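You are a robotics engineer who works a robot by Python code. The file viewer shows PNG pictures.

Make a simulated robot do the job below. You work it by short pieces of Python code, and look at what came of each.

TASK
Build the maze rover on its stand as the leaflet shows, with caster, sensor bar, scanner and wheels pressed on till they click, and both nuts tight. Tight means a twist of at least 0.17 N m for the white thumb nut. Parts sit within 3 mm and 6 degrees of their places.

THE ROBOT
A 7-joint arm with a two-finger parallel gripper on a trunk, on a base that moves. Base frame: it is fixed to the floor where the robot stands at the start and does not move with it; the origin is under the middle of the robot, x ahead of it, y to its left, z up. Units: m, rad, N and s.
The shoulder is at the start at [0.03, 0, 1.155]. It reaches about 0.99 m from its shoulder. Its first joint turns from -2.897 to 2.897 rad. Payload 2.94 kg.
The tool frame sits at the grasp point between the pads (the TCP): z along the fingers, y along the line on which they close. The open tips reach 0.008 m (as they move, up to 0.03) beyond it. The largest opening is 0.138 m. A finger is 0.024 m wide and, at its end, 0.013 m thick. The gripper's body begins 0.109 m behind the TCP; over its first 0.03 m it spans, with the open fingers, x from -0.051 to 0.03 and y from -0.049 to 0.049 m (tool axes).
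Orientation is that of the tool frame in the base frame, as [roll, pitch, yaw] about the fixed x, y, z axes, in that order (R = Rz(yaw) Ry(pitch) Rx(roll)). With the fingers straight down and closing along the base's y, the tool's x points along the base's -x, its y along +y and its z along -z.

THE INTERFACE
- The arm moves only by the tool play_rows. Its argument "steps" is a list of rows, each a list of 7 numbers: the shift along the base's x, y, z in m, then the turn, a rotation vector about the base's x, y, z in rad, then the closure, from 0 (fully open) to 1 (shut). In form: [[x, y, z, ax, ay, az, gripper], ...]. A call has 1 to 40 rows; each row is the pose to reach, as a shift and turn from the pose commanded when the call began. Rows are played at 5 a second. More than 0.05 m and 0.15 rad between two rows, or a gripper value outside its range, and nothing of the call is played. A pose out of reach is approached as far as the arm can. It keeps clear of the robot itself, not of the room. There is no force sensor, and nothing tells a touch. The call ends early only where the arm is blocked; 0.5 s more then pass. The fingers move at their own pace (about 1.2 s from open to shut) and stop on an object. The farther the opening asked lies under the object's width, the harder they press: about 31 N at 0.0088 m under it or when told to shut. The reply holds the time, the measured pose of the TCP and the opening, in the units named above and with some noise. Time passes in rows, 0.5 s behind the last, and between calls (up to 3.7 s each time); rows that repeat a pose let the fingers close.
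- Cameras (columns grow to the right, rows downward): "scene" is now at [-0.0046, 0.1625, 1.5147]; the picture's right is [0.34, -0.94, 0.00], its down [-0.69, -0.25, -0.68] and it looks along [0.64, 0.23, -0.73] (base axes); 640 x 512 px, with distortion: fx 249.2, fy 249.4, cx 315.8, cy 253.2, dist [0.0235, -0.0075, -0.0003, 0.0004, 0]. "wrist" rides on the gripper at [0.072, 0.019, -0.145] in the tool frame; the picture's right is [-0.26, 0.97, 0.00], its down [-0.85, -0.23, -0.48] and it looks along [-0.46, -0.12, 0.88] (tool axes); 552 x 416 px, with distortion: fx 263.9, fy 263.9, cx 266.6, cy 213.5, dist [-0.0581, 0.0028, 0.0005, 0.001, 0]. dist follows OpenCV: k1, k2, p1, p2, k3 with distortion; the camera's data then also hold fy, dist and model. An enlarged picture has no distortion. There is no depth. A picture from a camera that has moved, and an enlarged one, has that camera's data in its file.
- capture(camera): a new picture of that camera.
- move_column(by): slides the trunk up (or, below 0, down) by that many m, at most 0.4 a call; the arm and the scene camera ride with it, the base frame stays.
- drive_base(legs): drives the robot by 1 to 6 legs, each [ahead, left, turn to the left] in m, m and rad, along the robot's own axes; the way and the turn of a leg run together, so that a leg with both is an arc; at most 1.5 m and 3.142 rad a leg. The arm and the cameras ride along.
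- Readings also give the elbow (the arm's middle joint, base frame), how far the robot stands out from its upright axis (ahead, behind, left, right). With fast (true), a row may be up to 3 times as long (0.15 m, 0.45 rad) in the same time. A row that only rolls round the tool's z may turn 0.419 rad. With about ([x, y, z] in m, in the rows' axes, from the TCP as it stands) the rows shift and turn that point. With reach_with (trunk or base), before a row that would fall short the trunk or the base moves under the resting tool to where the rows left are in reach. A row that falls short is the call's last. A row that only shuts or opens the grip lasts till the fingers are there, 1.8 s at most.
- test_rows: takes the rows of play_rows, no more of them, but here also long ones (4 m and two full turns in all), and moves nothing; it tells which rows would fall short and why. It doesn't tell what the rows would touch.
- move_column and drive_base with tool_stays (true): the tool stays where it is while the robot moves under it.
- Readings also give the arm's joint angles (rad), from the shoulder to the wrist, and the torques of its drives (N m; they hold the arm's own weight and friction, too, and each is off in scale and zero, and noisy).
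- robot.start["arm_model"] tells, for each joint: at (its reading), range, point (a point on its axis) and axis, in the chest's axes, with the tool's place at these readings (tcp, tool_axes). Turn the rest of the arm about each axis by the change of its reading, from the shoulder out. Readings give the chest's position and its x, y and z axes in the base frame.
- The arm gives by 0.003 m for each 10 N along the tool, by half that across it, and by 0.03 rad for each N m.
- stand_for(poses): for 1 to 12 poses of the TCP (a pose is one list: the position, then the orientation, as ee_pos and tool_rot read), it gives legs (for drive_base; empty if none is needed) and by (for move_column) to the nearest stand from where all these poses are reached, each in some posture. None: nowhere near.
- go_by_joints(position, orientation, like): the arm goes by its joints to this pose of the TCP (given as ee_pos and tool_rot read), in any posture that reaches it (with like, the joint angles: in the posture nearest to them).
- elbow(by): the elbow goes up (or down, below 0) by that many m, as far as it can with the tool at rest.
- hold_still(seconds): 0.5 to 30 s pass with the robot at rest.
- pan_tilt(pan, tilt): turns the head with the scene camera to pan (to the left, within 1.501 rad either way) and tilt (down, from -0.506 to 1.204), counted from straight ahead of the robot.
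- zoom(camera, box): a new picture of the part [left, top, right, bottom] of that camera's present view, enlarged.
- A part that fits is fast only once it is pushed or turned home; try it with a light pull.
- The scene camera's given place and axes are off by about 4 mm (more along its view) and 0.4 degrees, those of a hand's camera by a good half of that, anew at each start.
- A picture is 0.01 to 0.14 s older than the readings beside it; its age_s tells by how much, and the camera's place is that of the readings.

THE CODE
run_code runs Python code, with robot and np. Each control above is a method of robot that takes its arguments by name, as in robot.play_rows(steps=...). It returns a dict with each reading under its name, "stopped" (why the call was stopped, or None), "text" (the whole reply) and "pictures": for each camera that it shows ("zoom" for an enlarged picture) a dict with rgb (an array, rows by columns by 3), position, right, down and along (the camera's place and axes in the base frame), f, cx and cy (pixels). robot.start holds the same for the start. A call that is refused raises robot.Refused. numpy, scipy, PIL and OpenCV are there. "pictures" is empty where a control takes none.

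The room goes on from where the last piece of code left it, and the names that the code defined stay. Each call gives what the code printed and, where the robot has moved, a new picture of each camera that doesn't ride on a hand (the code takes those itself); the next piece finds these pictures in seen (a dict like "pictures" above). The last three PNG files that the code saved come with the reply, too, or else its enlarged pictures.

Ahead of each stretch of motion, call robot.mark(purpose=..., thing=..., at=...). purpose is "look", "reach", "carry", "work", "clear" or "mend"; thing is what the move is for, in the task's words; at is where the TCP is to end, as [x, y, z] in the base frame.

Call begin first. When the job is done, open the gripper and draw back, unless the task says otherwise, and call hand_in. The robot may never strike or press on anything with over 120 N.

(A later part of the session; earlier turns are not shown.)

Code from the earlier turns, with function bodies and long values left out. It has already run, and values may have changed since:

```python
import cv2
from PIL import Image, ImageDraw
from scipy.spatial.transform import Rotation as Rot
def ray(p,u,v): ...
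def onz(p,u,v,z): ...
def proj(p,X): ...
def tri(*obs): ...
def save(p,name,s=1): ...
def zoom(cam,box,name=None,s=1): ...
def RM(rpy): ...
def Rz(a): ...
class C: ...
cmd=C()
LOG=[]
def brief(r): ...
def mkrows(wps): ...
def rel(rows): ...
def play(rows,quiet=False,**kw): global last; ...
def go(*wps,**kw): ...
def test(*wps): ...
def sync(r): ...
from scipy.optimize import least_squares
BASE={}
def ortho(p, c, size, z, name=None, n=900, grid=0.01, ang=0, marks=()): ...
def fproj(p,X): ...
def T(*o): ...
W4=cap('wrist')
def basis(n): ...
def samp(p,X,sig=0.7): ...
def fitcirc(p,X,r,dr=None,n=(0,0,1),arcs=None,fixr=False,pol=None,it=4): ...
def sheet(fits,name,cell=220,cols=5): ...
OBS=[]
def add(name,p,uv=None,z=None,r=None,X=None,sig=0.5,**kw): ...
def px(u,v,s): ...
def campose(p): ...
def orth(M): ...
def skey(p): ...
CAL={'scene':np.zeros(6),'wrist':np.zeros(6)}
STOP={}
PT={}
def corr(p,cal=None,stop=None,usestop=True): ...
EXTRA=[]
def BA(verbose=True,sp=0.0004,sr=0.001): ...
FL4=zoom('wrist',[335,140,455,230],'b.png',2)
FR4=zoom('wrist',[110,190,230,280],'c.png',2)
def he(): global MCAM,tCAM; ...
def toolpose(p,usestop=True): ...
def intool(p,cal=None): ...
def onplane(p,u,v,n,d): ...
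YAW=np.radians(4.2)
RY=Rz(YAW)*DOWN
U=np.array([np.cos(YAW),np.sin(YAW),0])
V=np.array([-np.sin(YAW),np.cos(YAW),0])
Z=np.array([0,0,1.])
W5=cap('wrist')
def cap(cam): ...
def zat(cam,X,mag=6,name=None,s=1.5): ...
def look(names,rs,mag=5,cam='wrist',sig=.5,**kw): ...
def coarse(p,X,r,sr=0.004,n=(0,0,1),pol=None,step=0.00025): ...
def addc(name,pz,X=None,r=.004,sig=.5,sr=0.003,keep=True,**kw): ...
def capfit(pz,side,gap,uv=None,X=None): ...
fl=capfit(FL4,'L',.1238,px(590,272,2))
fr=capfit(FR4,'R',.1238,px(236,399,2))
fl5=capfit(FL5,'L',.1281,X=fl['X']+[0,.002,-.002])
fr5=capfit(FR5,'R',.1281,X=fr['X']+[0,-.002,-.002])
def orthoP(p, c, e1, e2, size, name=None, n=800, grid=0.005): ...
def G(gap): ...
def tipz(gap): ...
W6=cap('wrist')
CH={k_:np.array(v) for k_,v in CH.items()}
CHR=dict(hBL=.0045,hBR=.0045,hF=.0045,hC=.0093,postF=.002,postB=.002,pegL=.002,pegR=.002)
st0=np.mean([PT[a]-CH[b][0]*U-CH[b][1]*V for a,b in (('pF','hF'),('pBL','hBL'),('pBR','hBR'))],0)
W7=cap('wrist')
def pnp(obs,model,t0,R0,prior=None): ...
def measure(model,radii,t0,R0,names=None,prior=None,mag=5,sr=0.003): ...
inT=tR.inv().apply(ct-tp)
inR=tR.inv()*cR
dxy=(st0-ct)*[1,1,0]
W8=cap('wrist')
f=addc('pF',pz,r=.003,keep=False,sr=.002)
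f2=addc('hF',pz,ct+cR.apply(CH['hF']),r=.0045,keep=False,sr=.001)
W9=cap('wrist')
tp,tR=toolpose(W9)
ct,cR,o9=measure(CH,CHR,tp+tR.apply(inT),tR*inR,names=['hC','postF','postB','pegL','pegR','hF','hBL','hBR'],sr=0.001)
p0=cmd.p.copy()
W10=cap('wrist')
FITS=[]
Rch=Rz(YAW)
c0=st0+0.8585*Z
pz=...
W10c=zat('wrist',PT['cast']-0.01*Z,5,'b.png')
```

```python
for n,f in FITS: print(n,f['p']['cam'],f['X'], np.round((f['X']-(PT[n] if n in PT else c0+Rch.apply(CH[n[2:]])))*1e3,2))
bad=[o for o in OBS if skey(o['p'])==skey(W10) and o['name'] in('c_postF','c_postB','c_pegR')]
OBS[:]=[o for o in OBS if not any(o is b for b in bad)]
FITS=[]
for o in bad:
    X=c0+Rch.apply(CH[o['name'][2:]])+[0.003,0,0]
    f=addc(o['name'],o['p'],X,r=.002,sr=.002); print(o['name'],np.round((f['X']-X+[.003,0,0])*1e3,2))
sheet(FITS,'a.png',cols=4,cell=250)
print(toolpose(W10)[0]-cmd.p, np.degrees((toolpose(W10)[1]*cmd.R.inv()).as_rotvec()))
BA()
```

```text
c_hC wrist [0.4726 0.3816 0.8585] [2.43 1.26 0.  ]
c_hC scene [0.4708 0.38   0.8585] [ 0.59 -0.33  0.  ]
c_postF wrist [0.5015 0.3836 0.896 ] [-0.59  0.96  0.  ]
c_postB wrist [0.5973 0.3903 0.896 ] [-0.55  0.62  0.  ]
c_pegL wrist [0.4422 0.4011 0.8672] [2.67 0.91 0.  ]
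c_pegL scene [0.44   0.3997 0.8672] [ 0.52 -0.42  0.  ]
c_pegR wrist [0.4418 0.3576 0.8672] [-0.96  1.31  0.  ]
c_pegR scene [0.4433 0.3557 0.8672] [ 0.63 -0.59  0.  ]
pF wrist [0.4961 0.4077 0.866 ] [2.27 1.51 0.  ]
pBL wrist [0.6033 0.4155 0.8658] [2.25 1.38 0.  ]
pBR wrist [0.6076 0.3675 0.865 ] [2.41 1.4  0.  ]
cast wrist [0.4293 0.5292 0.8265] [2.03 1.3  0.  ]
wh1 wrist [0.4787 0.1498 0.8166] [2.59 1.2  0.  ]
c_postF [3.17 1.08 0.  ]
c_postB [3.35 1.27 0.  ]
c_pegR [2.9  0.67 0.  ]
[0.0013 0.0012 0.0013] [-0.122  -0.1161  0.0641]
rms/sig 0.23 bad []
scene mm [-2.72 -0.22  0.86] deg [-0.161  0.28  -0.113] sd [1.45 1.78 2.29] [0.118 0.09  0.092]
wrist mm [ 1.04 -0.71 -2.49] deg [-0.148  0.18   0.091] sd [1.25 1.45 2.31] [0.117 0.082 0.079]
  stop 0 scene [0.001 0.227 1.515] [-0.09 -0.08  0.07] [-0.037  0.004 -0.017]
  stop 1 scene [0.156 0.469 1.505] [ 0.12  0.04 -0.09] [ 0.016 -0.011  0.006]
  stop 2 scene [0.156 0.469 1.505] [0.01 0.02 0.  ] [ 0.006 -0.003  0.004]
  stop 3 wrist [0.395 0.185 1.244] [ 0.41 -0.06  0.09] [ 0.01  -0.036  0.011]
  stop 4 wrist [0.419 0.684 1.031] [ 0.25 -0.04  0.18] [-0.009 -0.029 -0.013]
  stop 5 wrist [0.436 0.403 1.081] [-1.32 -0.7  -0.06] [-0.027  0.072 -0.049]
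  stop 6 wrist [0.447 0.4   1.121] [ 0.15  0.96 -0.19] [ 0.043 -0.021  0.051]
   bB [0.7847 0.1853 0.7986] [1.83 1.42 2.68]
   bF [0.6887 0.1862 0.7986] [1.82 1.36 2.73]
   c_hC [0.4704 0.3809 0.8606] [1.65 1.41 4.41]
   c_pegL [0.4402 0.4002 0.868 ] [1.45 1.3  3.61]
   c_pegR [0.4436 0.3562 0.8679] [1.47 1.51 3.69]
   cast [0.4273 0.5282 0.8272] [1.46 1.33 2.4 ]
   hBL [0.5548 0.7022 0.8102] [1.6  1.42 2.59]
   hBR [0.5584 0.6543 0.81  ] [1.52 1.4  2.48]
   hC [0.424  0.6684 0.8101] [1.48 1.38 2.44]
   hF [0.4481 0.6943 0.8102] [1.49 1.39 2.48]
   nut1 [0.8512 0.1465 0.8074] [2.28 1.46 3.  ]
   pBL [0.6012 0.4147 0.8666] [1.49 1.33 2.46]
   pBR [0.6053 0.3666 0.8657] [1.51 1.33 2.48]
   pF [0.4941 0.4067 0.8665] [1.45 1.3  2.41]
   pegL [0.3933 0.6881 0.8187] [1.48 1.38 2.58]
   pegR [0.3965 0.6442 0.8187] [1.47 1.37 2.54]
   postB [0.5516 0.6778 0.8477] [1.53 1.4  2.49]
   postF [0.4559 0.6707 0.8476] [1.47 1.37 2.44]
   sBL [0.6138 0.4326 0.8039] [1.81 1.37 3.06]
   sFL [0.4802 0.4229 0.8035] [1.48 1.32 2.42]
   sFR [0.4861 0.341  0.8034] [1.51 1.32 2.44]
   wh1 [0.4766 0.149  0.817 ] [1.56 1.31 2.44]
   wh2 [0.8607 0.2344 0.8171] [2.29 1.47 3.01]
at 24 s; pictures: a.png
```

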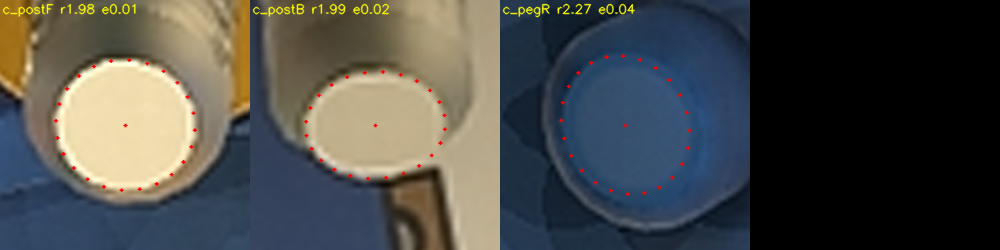

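```python
PRI={}; OFF=np.array([-0.0003,0.0003,0.0007])
def setpri(p,cp,ee):
    t=toolpose(p,False)[0]; PRI[skey(p)]=np.r_[(t+np.array(ee)+1.3*(cp+OFF))/3.3-t,0,0,0]; STOP.setdefault(skey(p),PRI[skey(p)].copy())
for p_,i in ((W4,1),(W5,2),(W6,3),(W7,4),(W8,5),(W9,6),(W10,7)): setpri(p_,LOG[i][0],LOG[i][3]['ee_pos']); print(np.round(PRI[skey(p_)][:3]*1e3,2))
def cap(cam):
    p=robot.capture(camera=cam)['pictures'][cam]; p['cam']=cam; p['t']=len(LOG); BASE[cam]=p
    if cam=='wrist' and skey(p) not in PRI: setpri(p,cmd.p,last['ee_pos'])
    return p
import inspect
def BA(verbose=True,sp=0.0005,sr=0.001,show=None):
    names=sorted({o['name'] for o in OBS}); names=[n for n in names if len({skey(o['p']) for o in OBS if o['name']==n})>1]
    obs=[o for o in OBS if o['name'] in names]; stops=sorted({skey(o['p']) for o in obs})
    X0=[PT[n] if n in PT else tri(*[(corr(o['p']),*o['uv']) for o in obs if o['name']==n])[0] for n in names]
    ni={n:i for i,n in enumerate(names)}; si={s:i for i,s in enumerate(stops)}
    S=np.array([si[skey(o['p'])] for o in obs]); N=np.array([ni[o['name']] for o in obs])
    rep={s:o['p'] for o,s in zip(obs,S)}; ns=len(stops)
    O0=np.array([campose(rep[s])[0] for s in range(ns)]); M0=np.array([orth(campose(rep[s])[1]) for s in range(ns)]); isw=np.array([rep[s]['cam']=='wrist' for s in range(ns)]).astype(int)
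    pm=np.array([PRI.get(s,np.zeros(6)) for s in stops]); sps=np.array([sp if s in PRI else 0.0008 for s in stops])[:,None]
    for o in obs:
        if 'xy' not in o:
            oo,d=ray(o['p'],*o['uv']); c=np.linalg.solve(campose(o['p'])[1],d); o['xy']=c[:2]/c[2]
    xy=np.array([o['xy'] for o in obs]); ws=np.array([o['p']['f']/o['sig'] for o in obs])
    def unpack(x): return x[:12].reshape(2,6),x[12:12+6*ns].reshape(-1,6),x[12+6*ns:].reshape(-1,3)
    def f(x):
        cal,st,X=unpack(x); Rs=Rot.from_rotvec(st[:,3:]).as_matrix(); Rc=Rot.from_rotvec(cal[:,3:]).as_matrix()
        O=O0+np.einsum('nij,nj->ni',M0,cal[isw,:3])+st[:,:3]; M=Rs@M0@Rc[isw]
        c=np.einsum('nij,ni->nj',M[S],X[N]-O[S])
        e=((c[:,:2]/c[:,2:]-xy)*ws[:,None]).ravel()
        pri=[cal[0,:3]/[.003,.003,.005],cal[0,3:]/.005,cal[1,:3]/[.002,.002,.003],cal[1,3:]/.003,((st-pm)[:,:3]/sps).ravel(),(st[:,3:]/sr).ravel()]
        return np.concatenate([e]+pri+[g(cal,dict(zip(names,X))) for g in EXTRA])
    x0=np.r_[CAL['scene'],CAL['wrist'],np.concatenate([STOP.get(s,np.zeros(6)) for s in stops]),np.ravel(X0)]
    s=least_squares(f,x0,x_scale=1e-3,loss='soft_l1',f_scale=2.5)
    cal,st,X=unpack(s.x); CAL.update(scene=cal[0].copy(),wrist=cal[1].copy()); STOP.update(dict(zip(stops,st))); PT.update(dict(zip(names,X)))
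    sd=np.sqrt(np.diag(np.linalg.inv(s.jac.T@s.jac))); e=s.fun[:2*len(obs)].reshape(-1,2)
    print('rms/sig',np.sqrt((e**2).mean()).round(2),'bad',[(o['name'],o['p']['cam'],si[skey(o['p'])],np.round(ee,1)) for o,ee in zip(obs,e) if np.abs(ee).max()>2])
    for i,c in enumerate(('scene','wrist')): print(c,'mm',np.round(cal[i][:3]*1e3,2),'deg',np.round(np.degrees(cal[i][3:]),3),'sd',np.round(sd[6*i:6*i+3]*1e3,2),np.round(np.degrees(sd[6*i+3:6*i+6]),3))
    if verbose:
        for s_,v in zip(stops,st-pm): print('  stop',si[s_],s_[0],np.round(s_[1:4],3),np.round(v[:3]*1e3,2),np.round(np.degrees(v[3:]),3))
    for i,n in enumerate(names):
        if verbose or (show and n in show): print('  ',n,np.round(X[i],4),np.round(sd[12+6*ns+3*i:15+6*ns+3*i]*1e3,2))
# finger symmetry ties the hand camera to the tool
FP=[(fl,fr),(fl5,fr5)]
def fsym(cal,X):
    e=[]
    for a,b in FP:
        A=onplane(intool(a['p'],cal[1]),*a['uv'],[1,0,0],.0135); B=onplane(intool(b['p'],cal[1]),*b['uv'],[1,0,0],.0135)
        e+=[(A[1]+B[1])/.0006,(A[2]-B[2])/.0015]
    return np.array(e)
EXTRA[:]=[fsym]
BA(False,show=['cast','pF','pBL','pBR','c_hC','c_pegL','c_pegR','bF'])
def side(p,c,size,name=None,n=700,grid=0.005):
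    q=corr(p); d=np.array(c)-q['position']; d[2]=0; d/=np.linalg.norm(d)
    return orthoP(q,c,np.cross(d,Z),-Z,size,name,n,grid)
def overlay(p,curves,name,s=2,crop=None):
    q=corr(p) if 'raw' not in p else p
    im=cv2.resize(p['rgb'],None,fx=s,fy=s,interpolation=cv2.INTER_CUBIC)
    for c in curves:
        for u,v in fproj(q,c): 
            if np.isfinite(u) and abs(u)<1e4 and abs(v)<1e4: cv2.circle(im,(int(((u+.5)*s-.5)*16),int(((v+.5)*s-.5)*16)),18,(255,0,255),-1,cv2.LINE_AA,4)
    if name: Image.fromarray(im).save(name)
    return im
def circ(X,r,n=(0,0,1),k=48):
    a,b,n=basis(n); th=np.linspace(0,2*np.pi,k,endpoint=False); return np.array(X)+r*(np.cos(th)[:,None]*a+np.sin(th)[:,None]*b)
c=PT['cast']
overlay(W10c,[circ(c,.0129),circ(c-.012*Z,.013),circ(c-.013*Z,.016),circ(c-.031*Z,.016)],'a.png')
```

```text
[0.18 0.8  0.32]
[-0.47 -0.27 -0.11]
[-0.96  0.15 -0.51]
[ 0.55 -0.33 -0.31]
[ 0.03  0.3  -0.68]
[ 0.54 -0.98  0.25]
[-0.95 -0.56 -0.3 ]
rms/sig 0.21 bad []
scene mm [-2.17 -0.25  1.57] deg [-0.189  0.252 -0.195] sd [1.33 1.84 2.41] [0.118 0.097 0.092]
wrist mm [ 0.93 -0.68 -1.77] deg [-0.118  0.193 -0.006] sd [0.38 1.53 2.35] [0.117 0.09  0.08 ]
   bF [0.6891 0.1862 0.7979] [1.9  0.84 2.75]
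   c_hC [0.4705 0.3806 0.8599] [1.82 0.79 4.9 ]
   c_pegL [0.4402 0.3999 0.8673] [1.59 0.62 3.96]
   c_pegR [0.4438 0.3558 0.8672] [1.6  0.99 4.04]
   cast [0.4272 0.5278 0.8266] [1.6  0.63 2.41]
   pBL [0.6013 0.4146 0.8659] [1.62 0.59 2.47]
   pBR [0.6054 0.3666 0.865 ] [1.64 0.62 2.49]
   pF [0.4942 0.4064 0.8658] [1.58 0.59 2.42]
at 24 s; pictures: a.png
```

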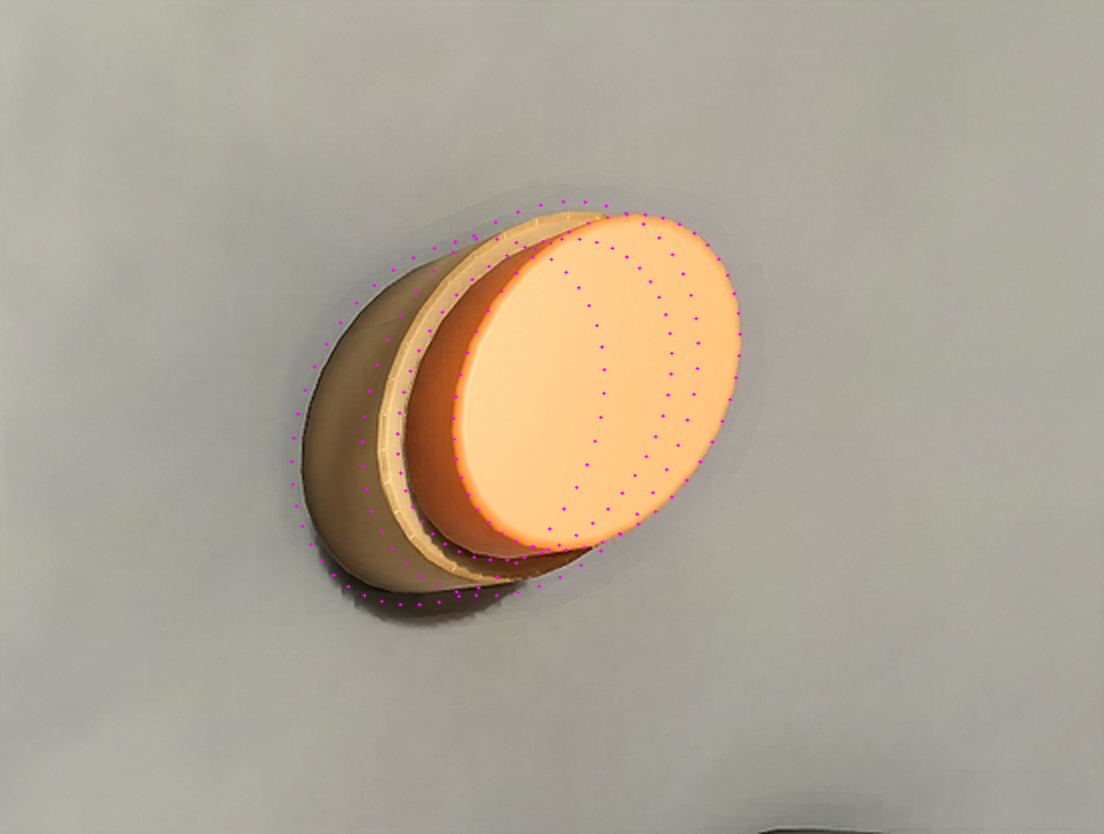

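```python
c=PT['cast'].copy()
robot.mark(purpose='reach',thing='caster',at=[c[0],c[1],0.847])
r=go(([0.47,0.46,0.945],RY,G(0.09)),([c[0]+.005,c[1]-.012,0.905],RY,G(0.055)),([c[0],c[1],0.872],RY,G(0.044),0.02))
W11=cap('wrist'); save(W11,'w.png',2)
FITS=[]
look(['cast'],[.0129],mag=4,sr=.004)
FL11=zat('wrist',toolpose(W11)[0]+0.025*V-0.012*Z,4); FR11=zat('wrist',toolpose(W11)[0]-0.025*V-0.012*Z,4)
gp=r['finger_gap']
a=capfit(FL11,'L',gp,X=np.array([.0135,gp/2+.0135,tipz(gp)-.034])); b=capfit(FR11,'R',gp,X=np.array([.0135,-gp/2-.0135,tipz(gp)-.034])); print(a['X']*1e3,b['X']*1e3,tipz(gp))
sheet(FITS,'a.png',cols=4,cell=250)
print(FITS[0][1]['X']-c)
Image.fromarray(np.hstack([orthoP(intool(FL11),[0,gp/2,0.015],[1,0,0],[0,0,1],.06,n=600),orthoP(intool(FR11),[0,-gp/2,0.015],[1,0,0],[0,0,1],.06,n=600)])).save('b.png')
```

```text
t 25.6 pos [0.4278, 0.5284, 0.8719] err mm [ 0.6  0.6 -0.1] rot err deg [ 0.1  -0.05  0.02] gap 0.0442 stopped None
   q [-0.609, 0.396, 0.049, 2.487, -0.077, 0.257, 0.656] tau [0.07, -11.54, -0.05, -2.78, 0.08, -0.16, -0.07]
   extra {"joints allow a turn about the tool's z of": [3.491, -4.712]}
[13.5    36.0919 -3.9379] [ 13.5    -35.2539  -4.3195] 0.029949153493479513
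[-0.      0.0006  0.    ]
at 26 s; pictures: scene, w.png, a.png, b.png
```

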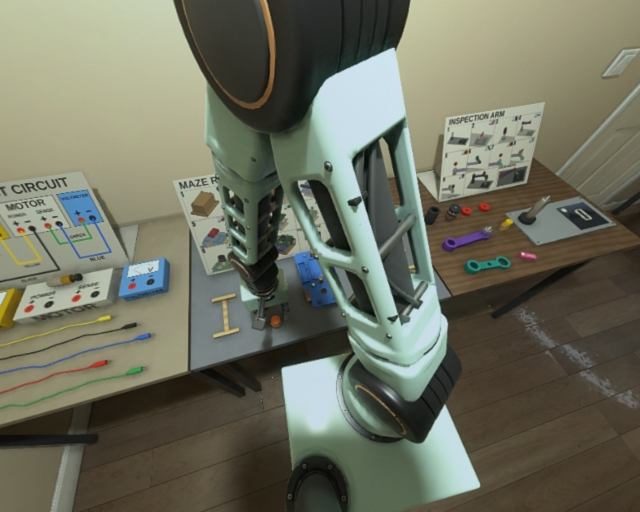

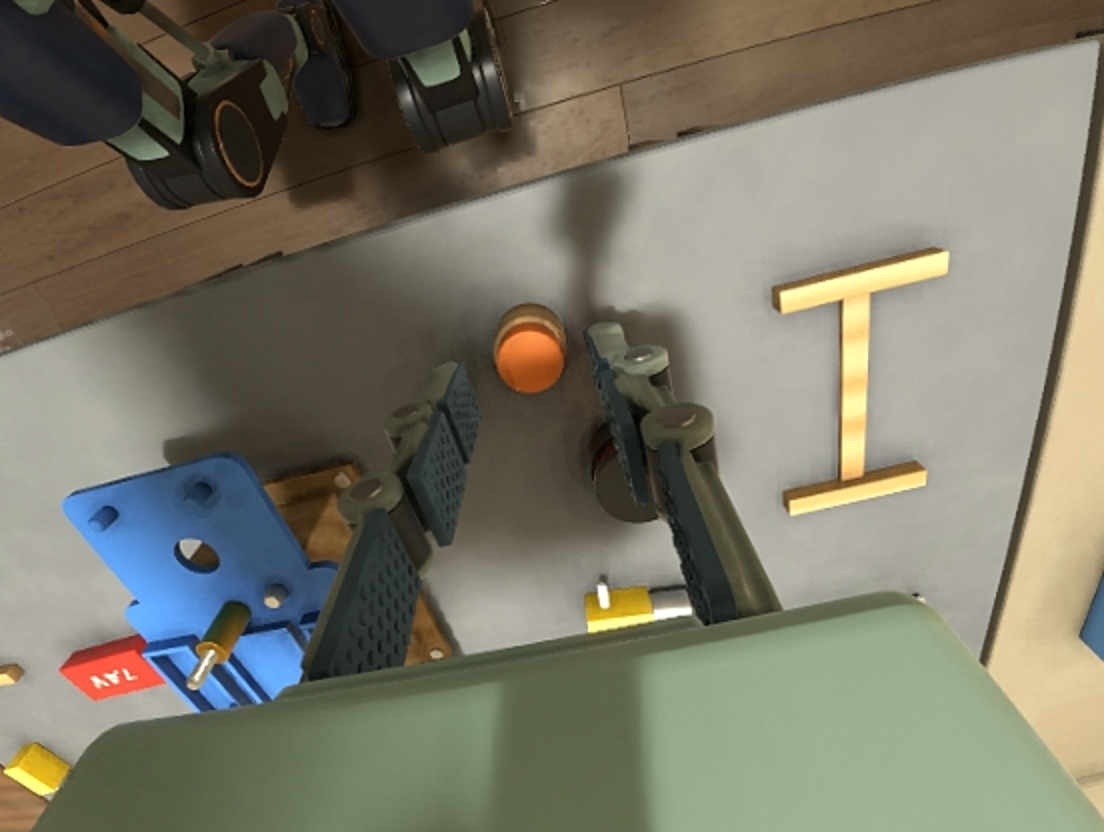

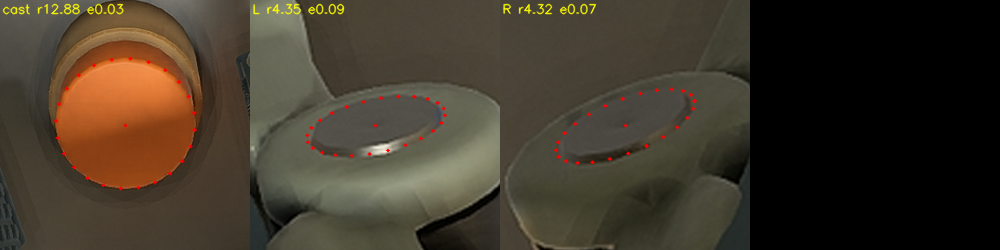

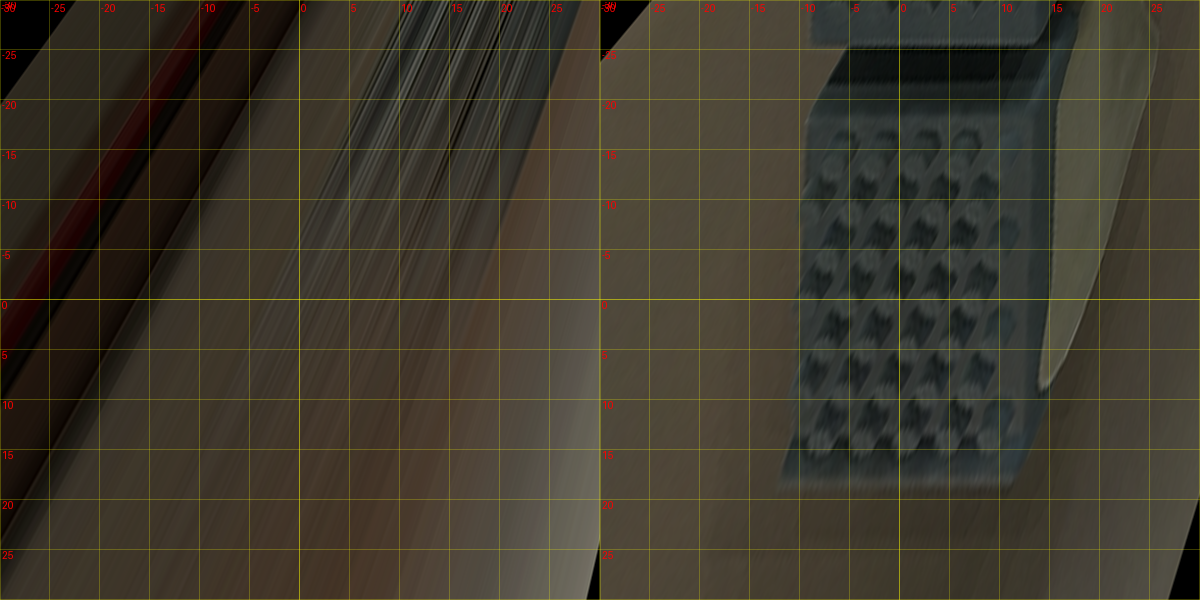

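```python
FP.append((a,b)); FITS=[]
look(['c_hC'],[.0093],mag=4); look(['c_pegL','c_pegR'],[.002,.002],sr=.002,sig=1); look(['sFL','sBL','pF'],[.0037,.0037,.0028],sr=.002,sig=1)
X=st0+0.8585*Z+Rch.apply(CH['postF']); addc('c_postF',zat('wrist',X,5),X,r=.002,sr=.002)
sheet(FITS,'a.png',cols=7,cell=170)
BA(False,show=['cast','pF','c_postF','c_hC','c_pegL','c_pegR'])
c=PT['cast'].copy()
r=go(([c[0],c[1],c[2]+0.0200],RY,G(0.040),0.013),(None,None,G(0.016)),(None,None,None))
W12=cap('wrist'); W12c=zat('wrist',c,4,'b.png')
f=addc('cast',W12c,r=.0129,keep=False); tp,tR=toolpose(W12); print('caster top in tool',tR.inv().apply(f['X']-tp),f['r'])
```

```text
rms/sig 0.68 bad [('c_pegR', 'wrist', 3, array([4.2, 6.4]))]
scene mm [-2.05 -0.41  1.52] deg [-0.209  0.243 -0.185] sd [1.3  1.81 2.39] [0.114 0.095 0.088]
wrist mm [ 0.72 -0.65 -1.66] deg [-0.099  0.216 -0.008] sd [0.35 1.52 2.33] [0.111 0.09  0.074]
   c_hC [0.4707 0.3806 0.8588] [1.55 0.57 2.39]
   c_pegL [0.4402 0.3999 0.8676] [1.53 0.55 2.38]
   c_pegR [0.4436 0.3555 0.8663] [1.54 0.6  2.47]
   c_postF [0.5031 0.3826 0.8961] [1.54 0.55 2.39]
   cast [0.4271 0.5279 0.8265] [1.56 0.55 2.38]
   pF [0.4942 0.4065 0.8657] [1.54 0.54 2.38]
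t 27.3 pos [0.4284, 0.529, 0.8465] err mm [ 1.3  1.1 -0. ] rot err deg [ 0.1  -0.05  0.02] gap 0.0298 stopped None
   q [-0.621, 0.485, 0.033, 2.482, -0.084, 0.173, 0.66] tau [0.97, -12.04, -0.04, -1.69, -0.03, 0.33, -0.06]
   extra {"joints allow a turn about the tool's z of": [3.665, -4.712]}
caster top in tool [-0.      0.0001  0.0209] 0.012919712411613587
at 27 s; pictures: scene, a.png, b.png
```

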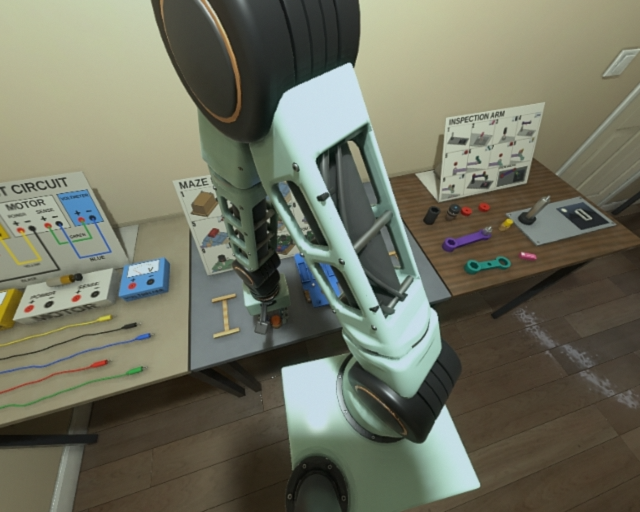

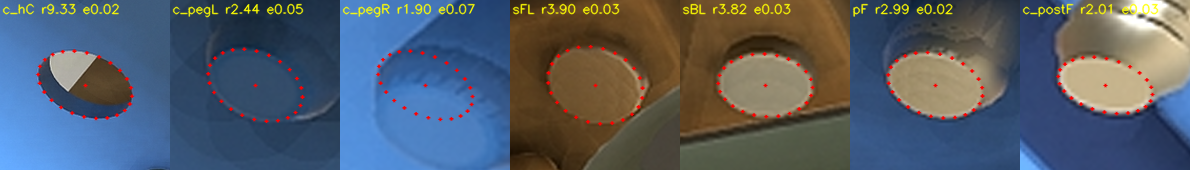

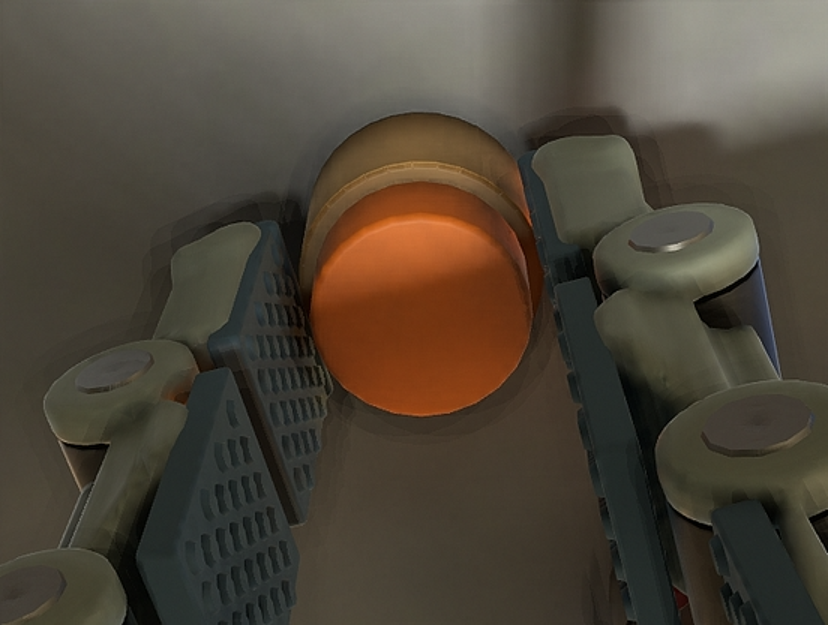

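```python
OBS[:]=[o for o in OBS if not(o['name']=='c_pegR' and skey(o['p'])==skey(W11))]
q=intool(W12c)
print(onplane(q,*px(519,154,1.5),[1,0,0],.012)*1e3, onplane(q,*px(275,223,1.5),[1,0,0],.012)*1e3)
print(onplane(q,*px(275,223,1.5),[0,1,0],-.0149)*1e3,onplane(q,*px(333,388,1.5),[0,1,0],-.0149)*1e3)
za=zat('wrist',c-0.015*V-0.008*Z,10,'a.png'); zb=zat('wrist',c+0.015*V-0.008*Z,10,'b.png')
zs=zat('scene',c,12,'c.png')
```

```text
[12.     15.3857 33.6782] [ 12.     -14.8583  31.5238]
[ 11.9277 -14.9     31.7339] [-11.9654 -14.9     33.3275]
at 27 s; pictures: a.png, b.png, c.png
```

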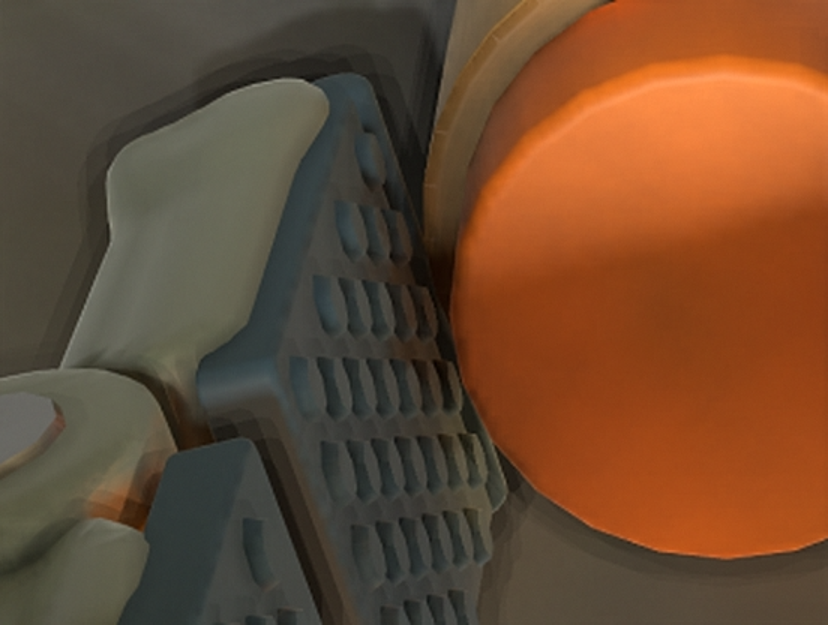

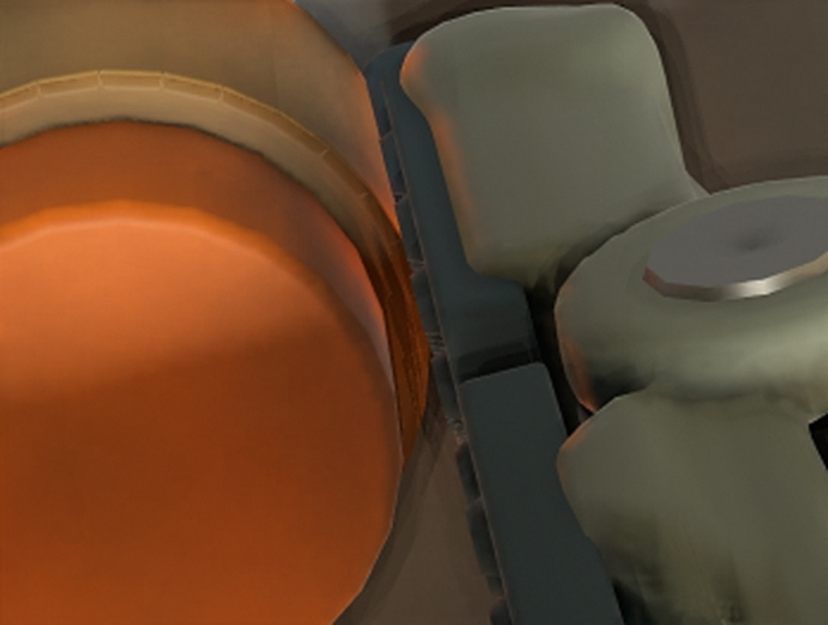

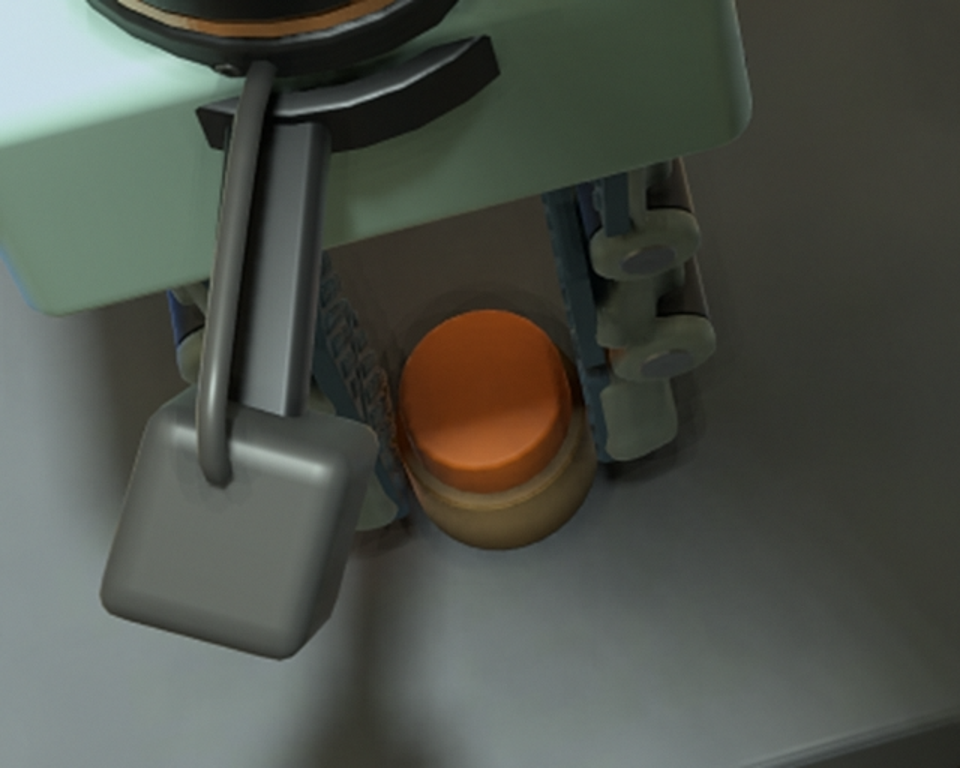

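```python
def ftip(cal,X):
    q=intool(W12c,cal[1])
    a=onplane(q,*px(519,154,1.5),[1,0,0],.012); b=onplane(q,*px(333,388,1.5),[1,0,0],-.012)
    e=[((a[2]+b[2])/2-0.0297)/0.0008]
    xs=[onplane(intool(FR4,cal[1]),*px(*uv,2),[0,1,0],-.0619)[0] for uv in ((608,126),(731,378))]+[onplane(intool(FL4,cal[1]),*px(*uv,2),[0,1,0],.0619)[0] for uv in ((168,178),(201,470))]
    e.append(np.mean(xs)/0.0008)
    return np.array(e)
EXTRA[:]=[fsym,ftip]
BA(False,show=['cast','pF','c_postF','c_hC','c_pegL','c_pegR','bF','wh1']); print(ftip([0,CAL['wrist']],0))
robot.mark(purpose='mend',thing='caster',at=list(cmd.p+0.003*Z))
r=go((None,None,G(0.036)),(cmd.p+0.003*Z,None,None),(None,None,G(0.016)),(None,None,None))
W13=cap('wrist'); W13c=zat('wrist',PT['cast'],4,'b.png')
f=addc('cast',W13c,r=.0129,keep=False); tp,tR=toolpose(W13); print('caster top in tool',tR.inv().apply(f['X']-tp),f['r'])
```

```text
rms/sig 0.29 bad []
scene mm [-1.89 -1.54 -0.05] deg [-0.149  0.238 -0.204] sd [1.27 1.49 1.83] [0.111 0.095 0.088]
wrist mm [ 0.7   0.68 -3.65] deg [-0.17   0.216 -0.012] sd [0.33 0.51 1.6 ] [0.11  0.09  0.073]
   bF [0.6898 0.1862 0.8003] [1.18 0.7  2.01]
   c_hC [0.4711 0.3804 0.8616] [0.67 0.43 1.63]
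   c_pegL [0.4407 0.3997 0.8703] [0.65 0.42 1.62]
   c_pegR [0.4442 0.3557 0.8697] [0.67 0.56 2.25]
   c_postF [0.5034 0.3826 0.899 ] [0.68 0.41 1.61]
   cast [0.4277 0.5277 0.8287] [0.66 0.43 1.63]
   pF [0.4947 0.4063 0.8684] [0.67 0.4  1.61]
   wh1 [0.4777 0.1485 0.8187] [0.82 0.69 1.71]
[ 0.3665 -0.5601]
t 28.9 pos [0.4271, 0.5268, 0.8508] err mm [-0.  -1.1  1.3] rot err deg [ 0.1  -0.05  0.02] gap 0.0258 stopped None
   q [-0.62, 0.473, 0.035, 2.482, -0.082, 0.185, 0.66] tau [-0.58, -12.18, -0.26, -2.55, -0.05, 0.05, -0.03]
   extra {"joints allow a turn about the tool's z of": [3.665, -4.712]}
caster top in tool [-0.0003 -0.0001  0.0218] 0.01291652758938615
at 29 s; pictures: scene, b.png
```

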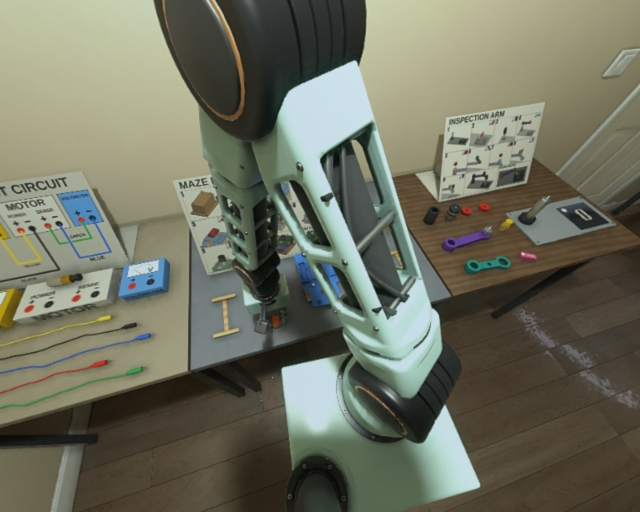

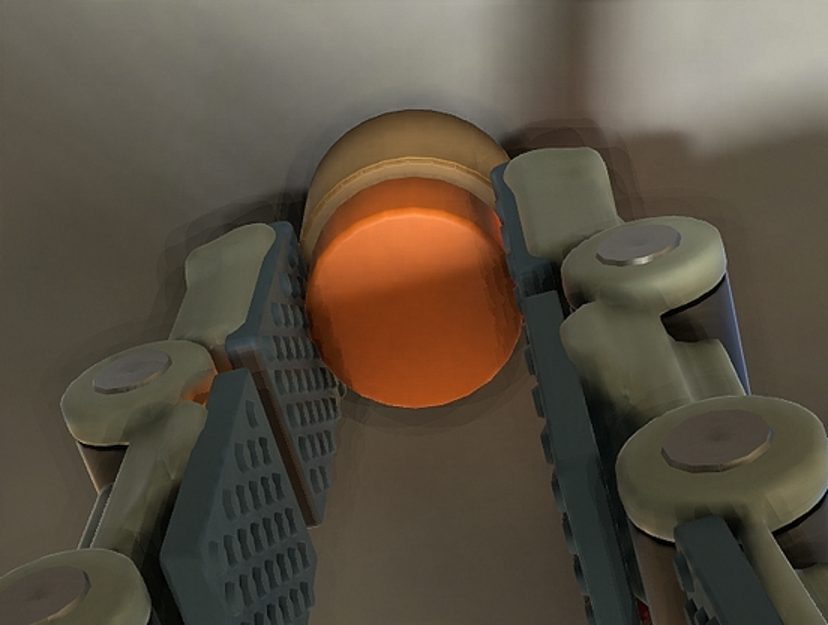

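```python
hC=PT['c_hC'].copy()
robot.mark(purpose='carry',thing='caster',at=[hC[0],hC[1],0.895])
p0=cmd.p.copy()
wp=[(p0+0.024*Z,None,None,0.012),(p0+0.06*Z-0.01*V,None,None),(p0+0.085*Z-0.045*V+0.012*U,None,None),([hC[0]-.003,hC[1]+.03,0.935],None,None),([hC[0],hC[1]-0.0005,0.920],None,None,0.02)]
test(*wp,([hC[0],hC[1],0.89],None,None))
r=go(*wp)
W14=cap('wrist'); save(W14,'w.png',2); tp,tR=toolpose(W14)
FITS=[]
W14c=zat('wrist',tp-0.04*Z,3.5,'b.png')
f=addc('cast',W14c,tp-0.0218*Z,r=.0129,keep=False); print('caster top in tool',tR.inv().apply(f['X']-tp),f['r'])
for n,rr in (('c_pegL',.002),('c_pegR',.002),('c_postF',.002),('pF',.0028)):
    f=addc(n,zat('wrist',PT[n],5),r=rr,keep=False,sr=.002); print(n,(f['X']-PT[n])*1e3)
sheet(FITS,'a.png',cols=5,cell=220)
```

```text
every row is in reach
t 31.0 pos [0.4714, 0.3801, 0.9204] err mm [0.3 0.2 0.4] rot err deg [ 0.21 -0.04  0.02] gap 0.0258 stopped None
   q [-0.131, 0.206, -0.023, 2.525, 0.019, 0.407, 0.016] tau [-0.54, -9.67, -0.27, -4.13, -0.05, 0.03, -0.03]
   extra {"joints allow a turn about the tool's z of": [4.014, -4.189]}
caster top in tool [-0.0002 -0.0002  0.0218] 0.012925913623589778
c_pegL [0.2157 0.4313 0.    ]
c_pegR [-0.0838  0.6529  0.    ]
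c_postF [-0.0712  0.4564  0.    ]
pF [-0.9927  2.0742  0.    ]
at 31 s; pictures: scene, w.png, b.png, a.png
```

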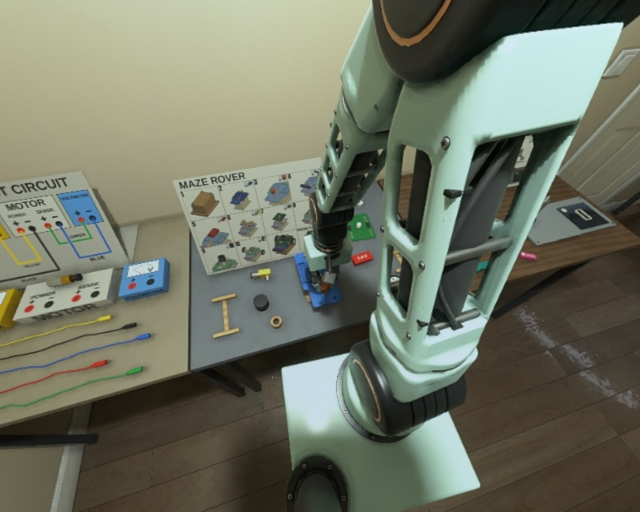

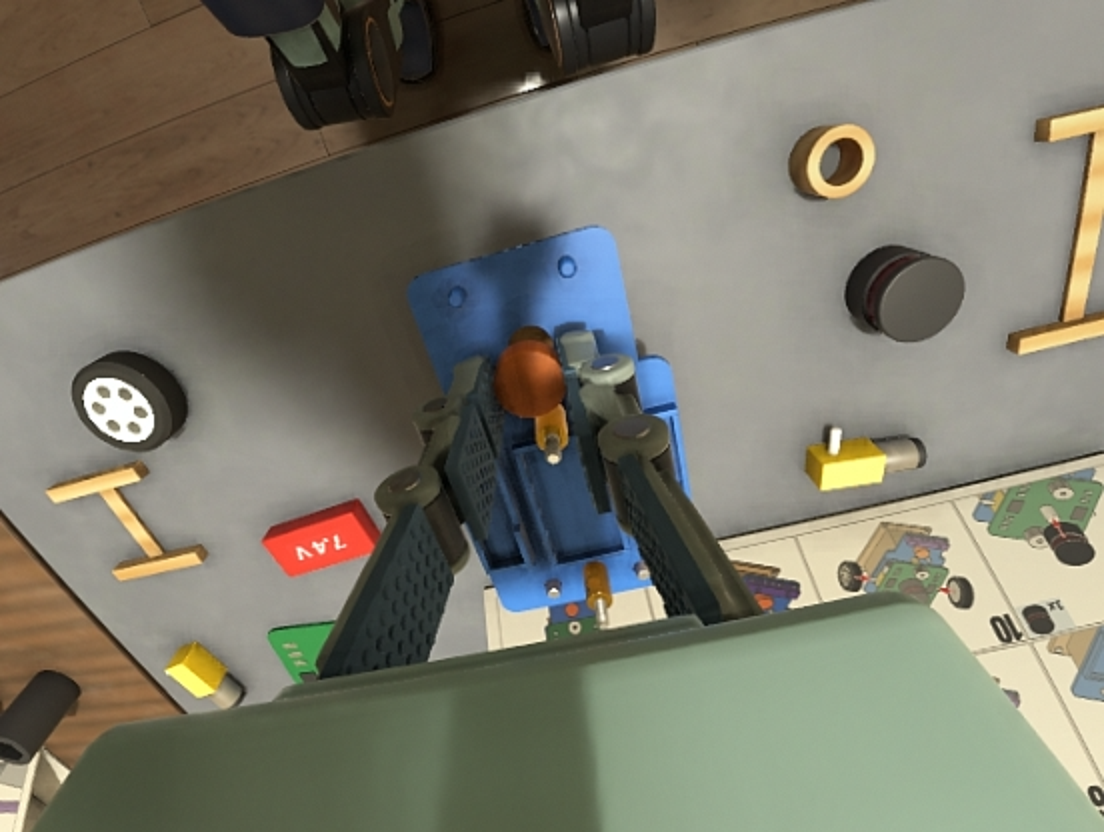

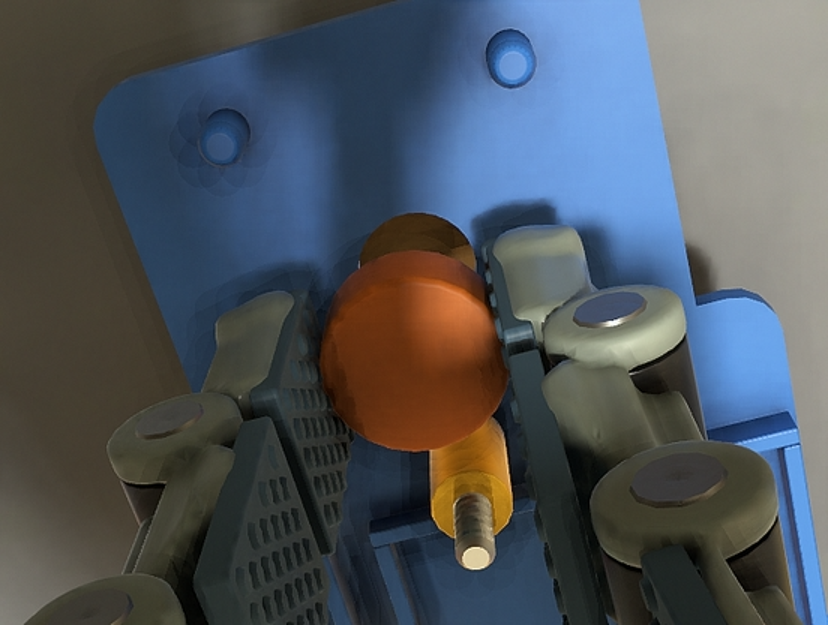

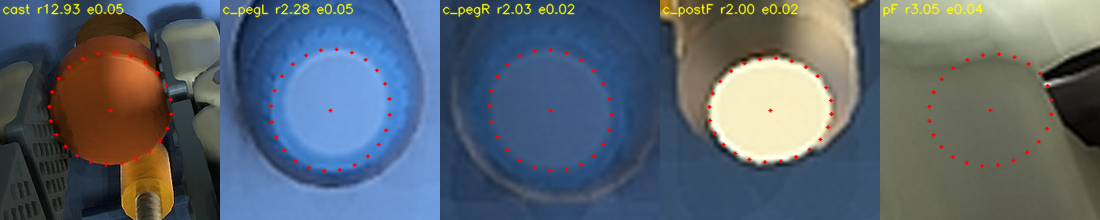

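```python
ca_in=np.array([-0.0002,-0.0002,0.0218])
cw=tp+tR.apply(ca_in); e=(hC+[0,0.0005,0]-cw)*[1,1,0]; print(e*1e3)
robot.mark(purpose='work',thing='caster',at=[hC[0],hC[1],0.893])
p0=cmd.p+e
r=go((p0-0.004*Z,None,None),([p0[0],p0[1],0.8955],None,None,0.005))
def chk(name=None):
    W=cap('wrist'); tp,tR=toolpose(W); global FITS; FITS=[]
    for n,X in (('c_pegL',PT['c_pegL']),('c_pegR',PT['c_pegR']),('c_postF',PT['c_postF']),('postB',PT['c_postF']+.096*U),('pBR',PT['pBR'])):
        f=addc(n,zat('wrist',X,5),X,r=.002 if n!='pBR' else .003,keep=False,sr=.002); print(n,np.round((f['X']-X)*1e3,2))
    return W,tp,tR
W15,tp,tR=chk(); save(W15,'w.png',2)
W15c=zat('wrist',tp-0.03*Z,3.5,'b.png')
f=addc('cast',W15c,tp-0.0218*Z,r=.0129,keep=False); print('caster top in tool',tR.inv().apply(f['X']-tp),f['r'],'tp-cmd',tp-cmd.p)
sheet(FITS,'a.png',cols=6,cell=200)
```

```text
[-0.2657  0.9182 -0.    ]
t 32.6 pos [0.4704, 0.3805, 0.8966] err mm [-0.5 -0.3  1.1] rot err deg [ 0.1  -0.05  0.02] gap 0.0258 stopped None
   q [-0.129, 0.291, -0.017, 2.534, 0.024, 0.314, 0.016] tau [-0.49, -9.52, 0.32, -3.31, -0.02, -0.11, -0.01]
   extra {"joints allow a turn about the tool's z of": [4.189, -4.189]}
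c_pegL [-0.19  1.    0.  ]
c_pegR [-0.56  0.44  0.  ]
c_postF [-0.78  0.68  0.  ]
postB [-0.83 -1.67  0.  ]
pBR [-0.17  0.11  0.  ]
caster top in tool [-0.0003 -0.0002  0.0218] 0.012935555183814292 tp-cmd [-0.0005  0.0003  0.0004]
at 33 s; pictures: scene, w.png, b.png, a.png
```

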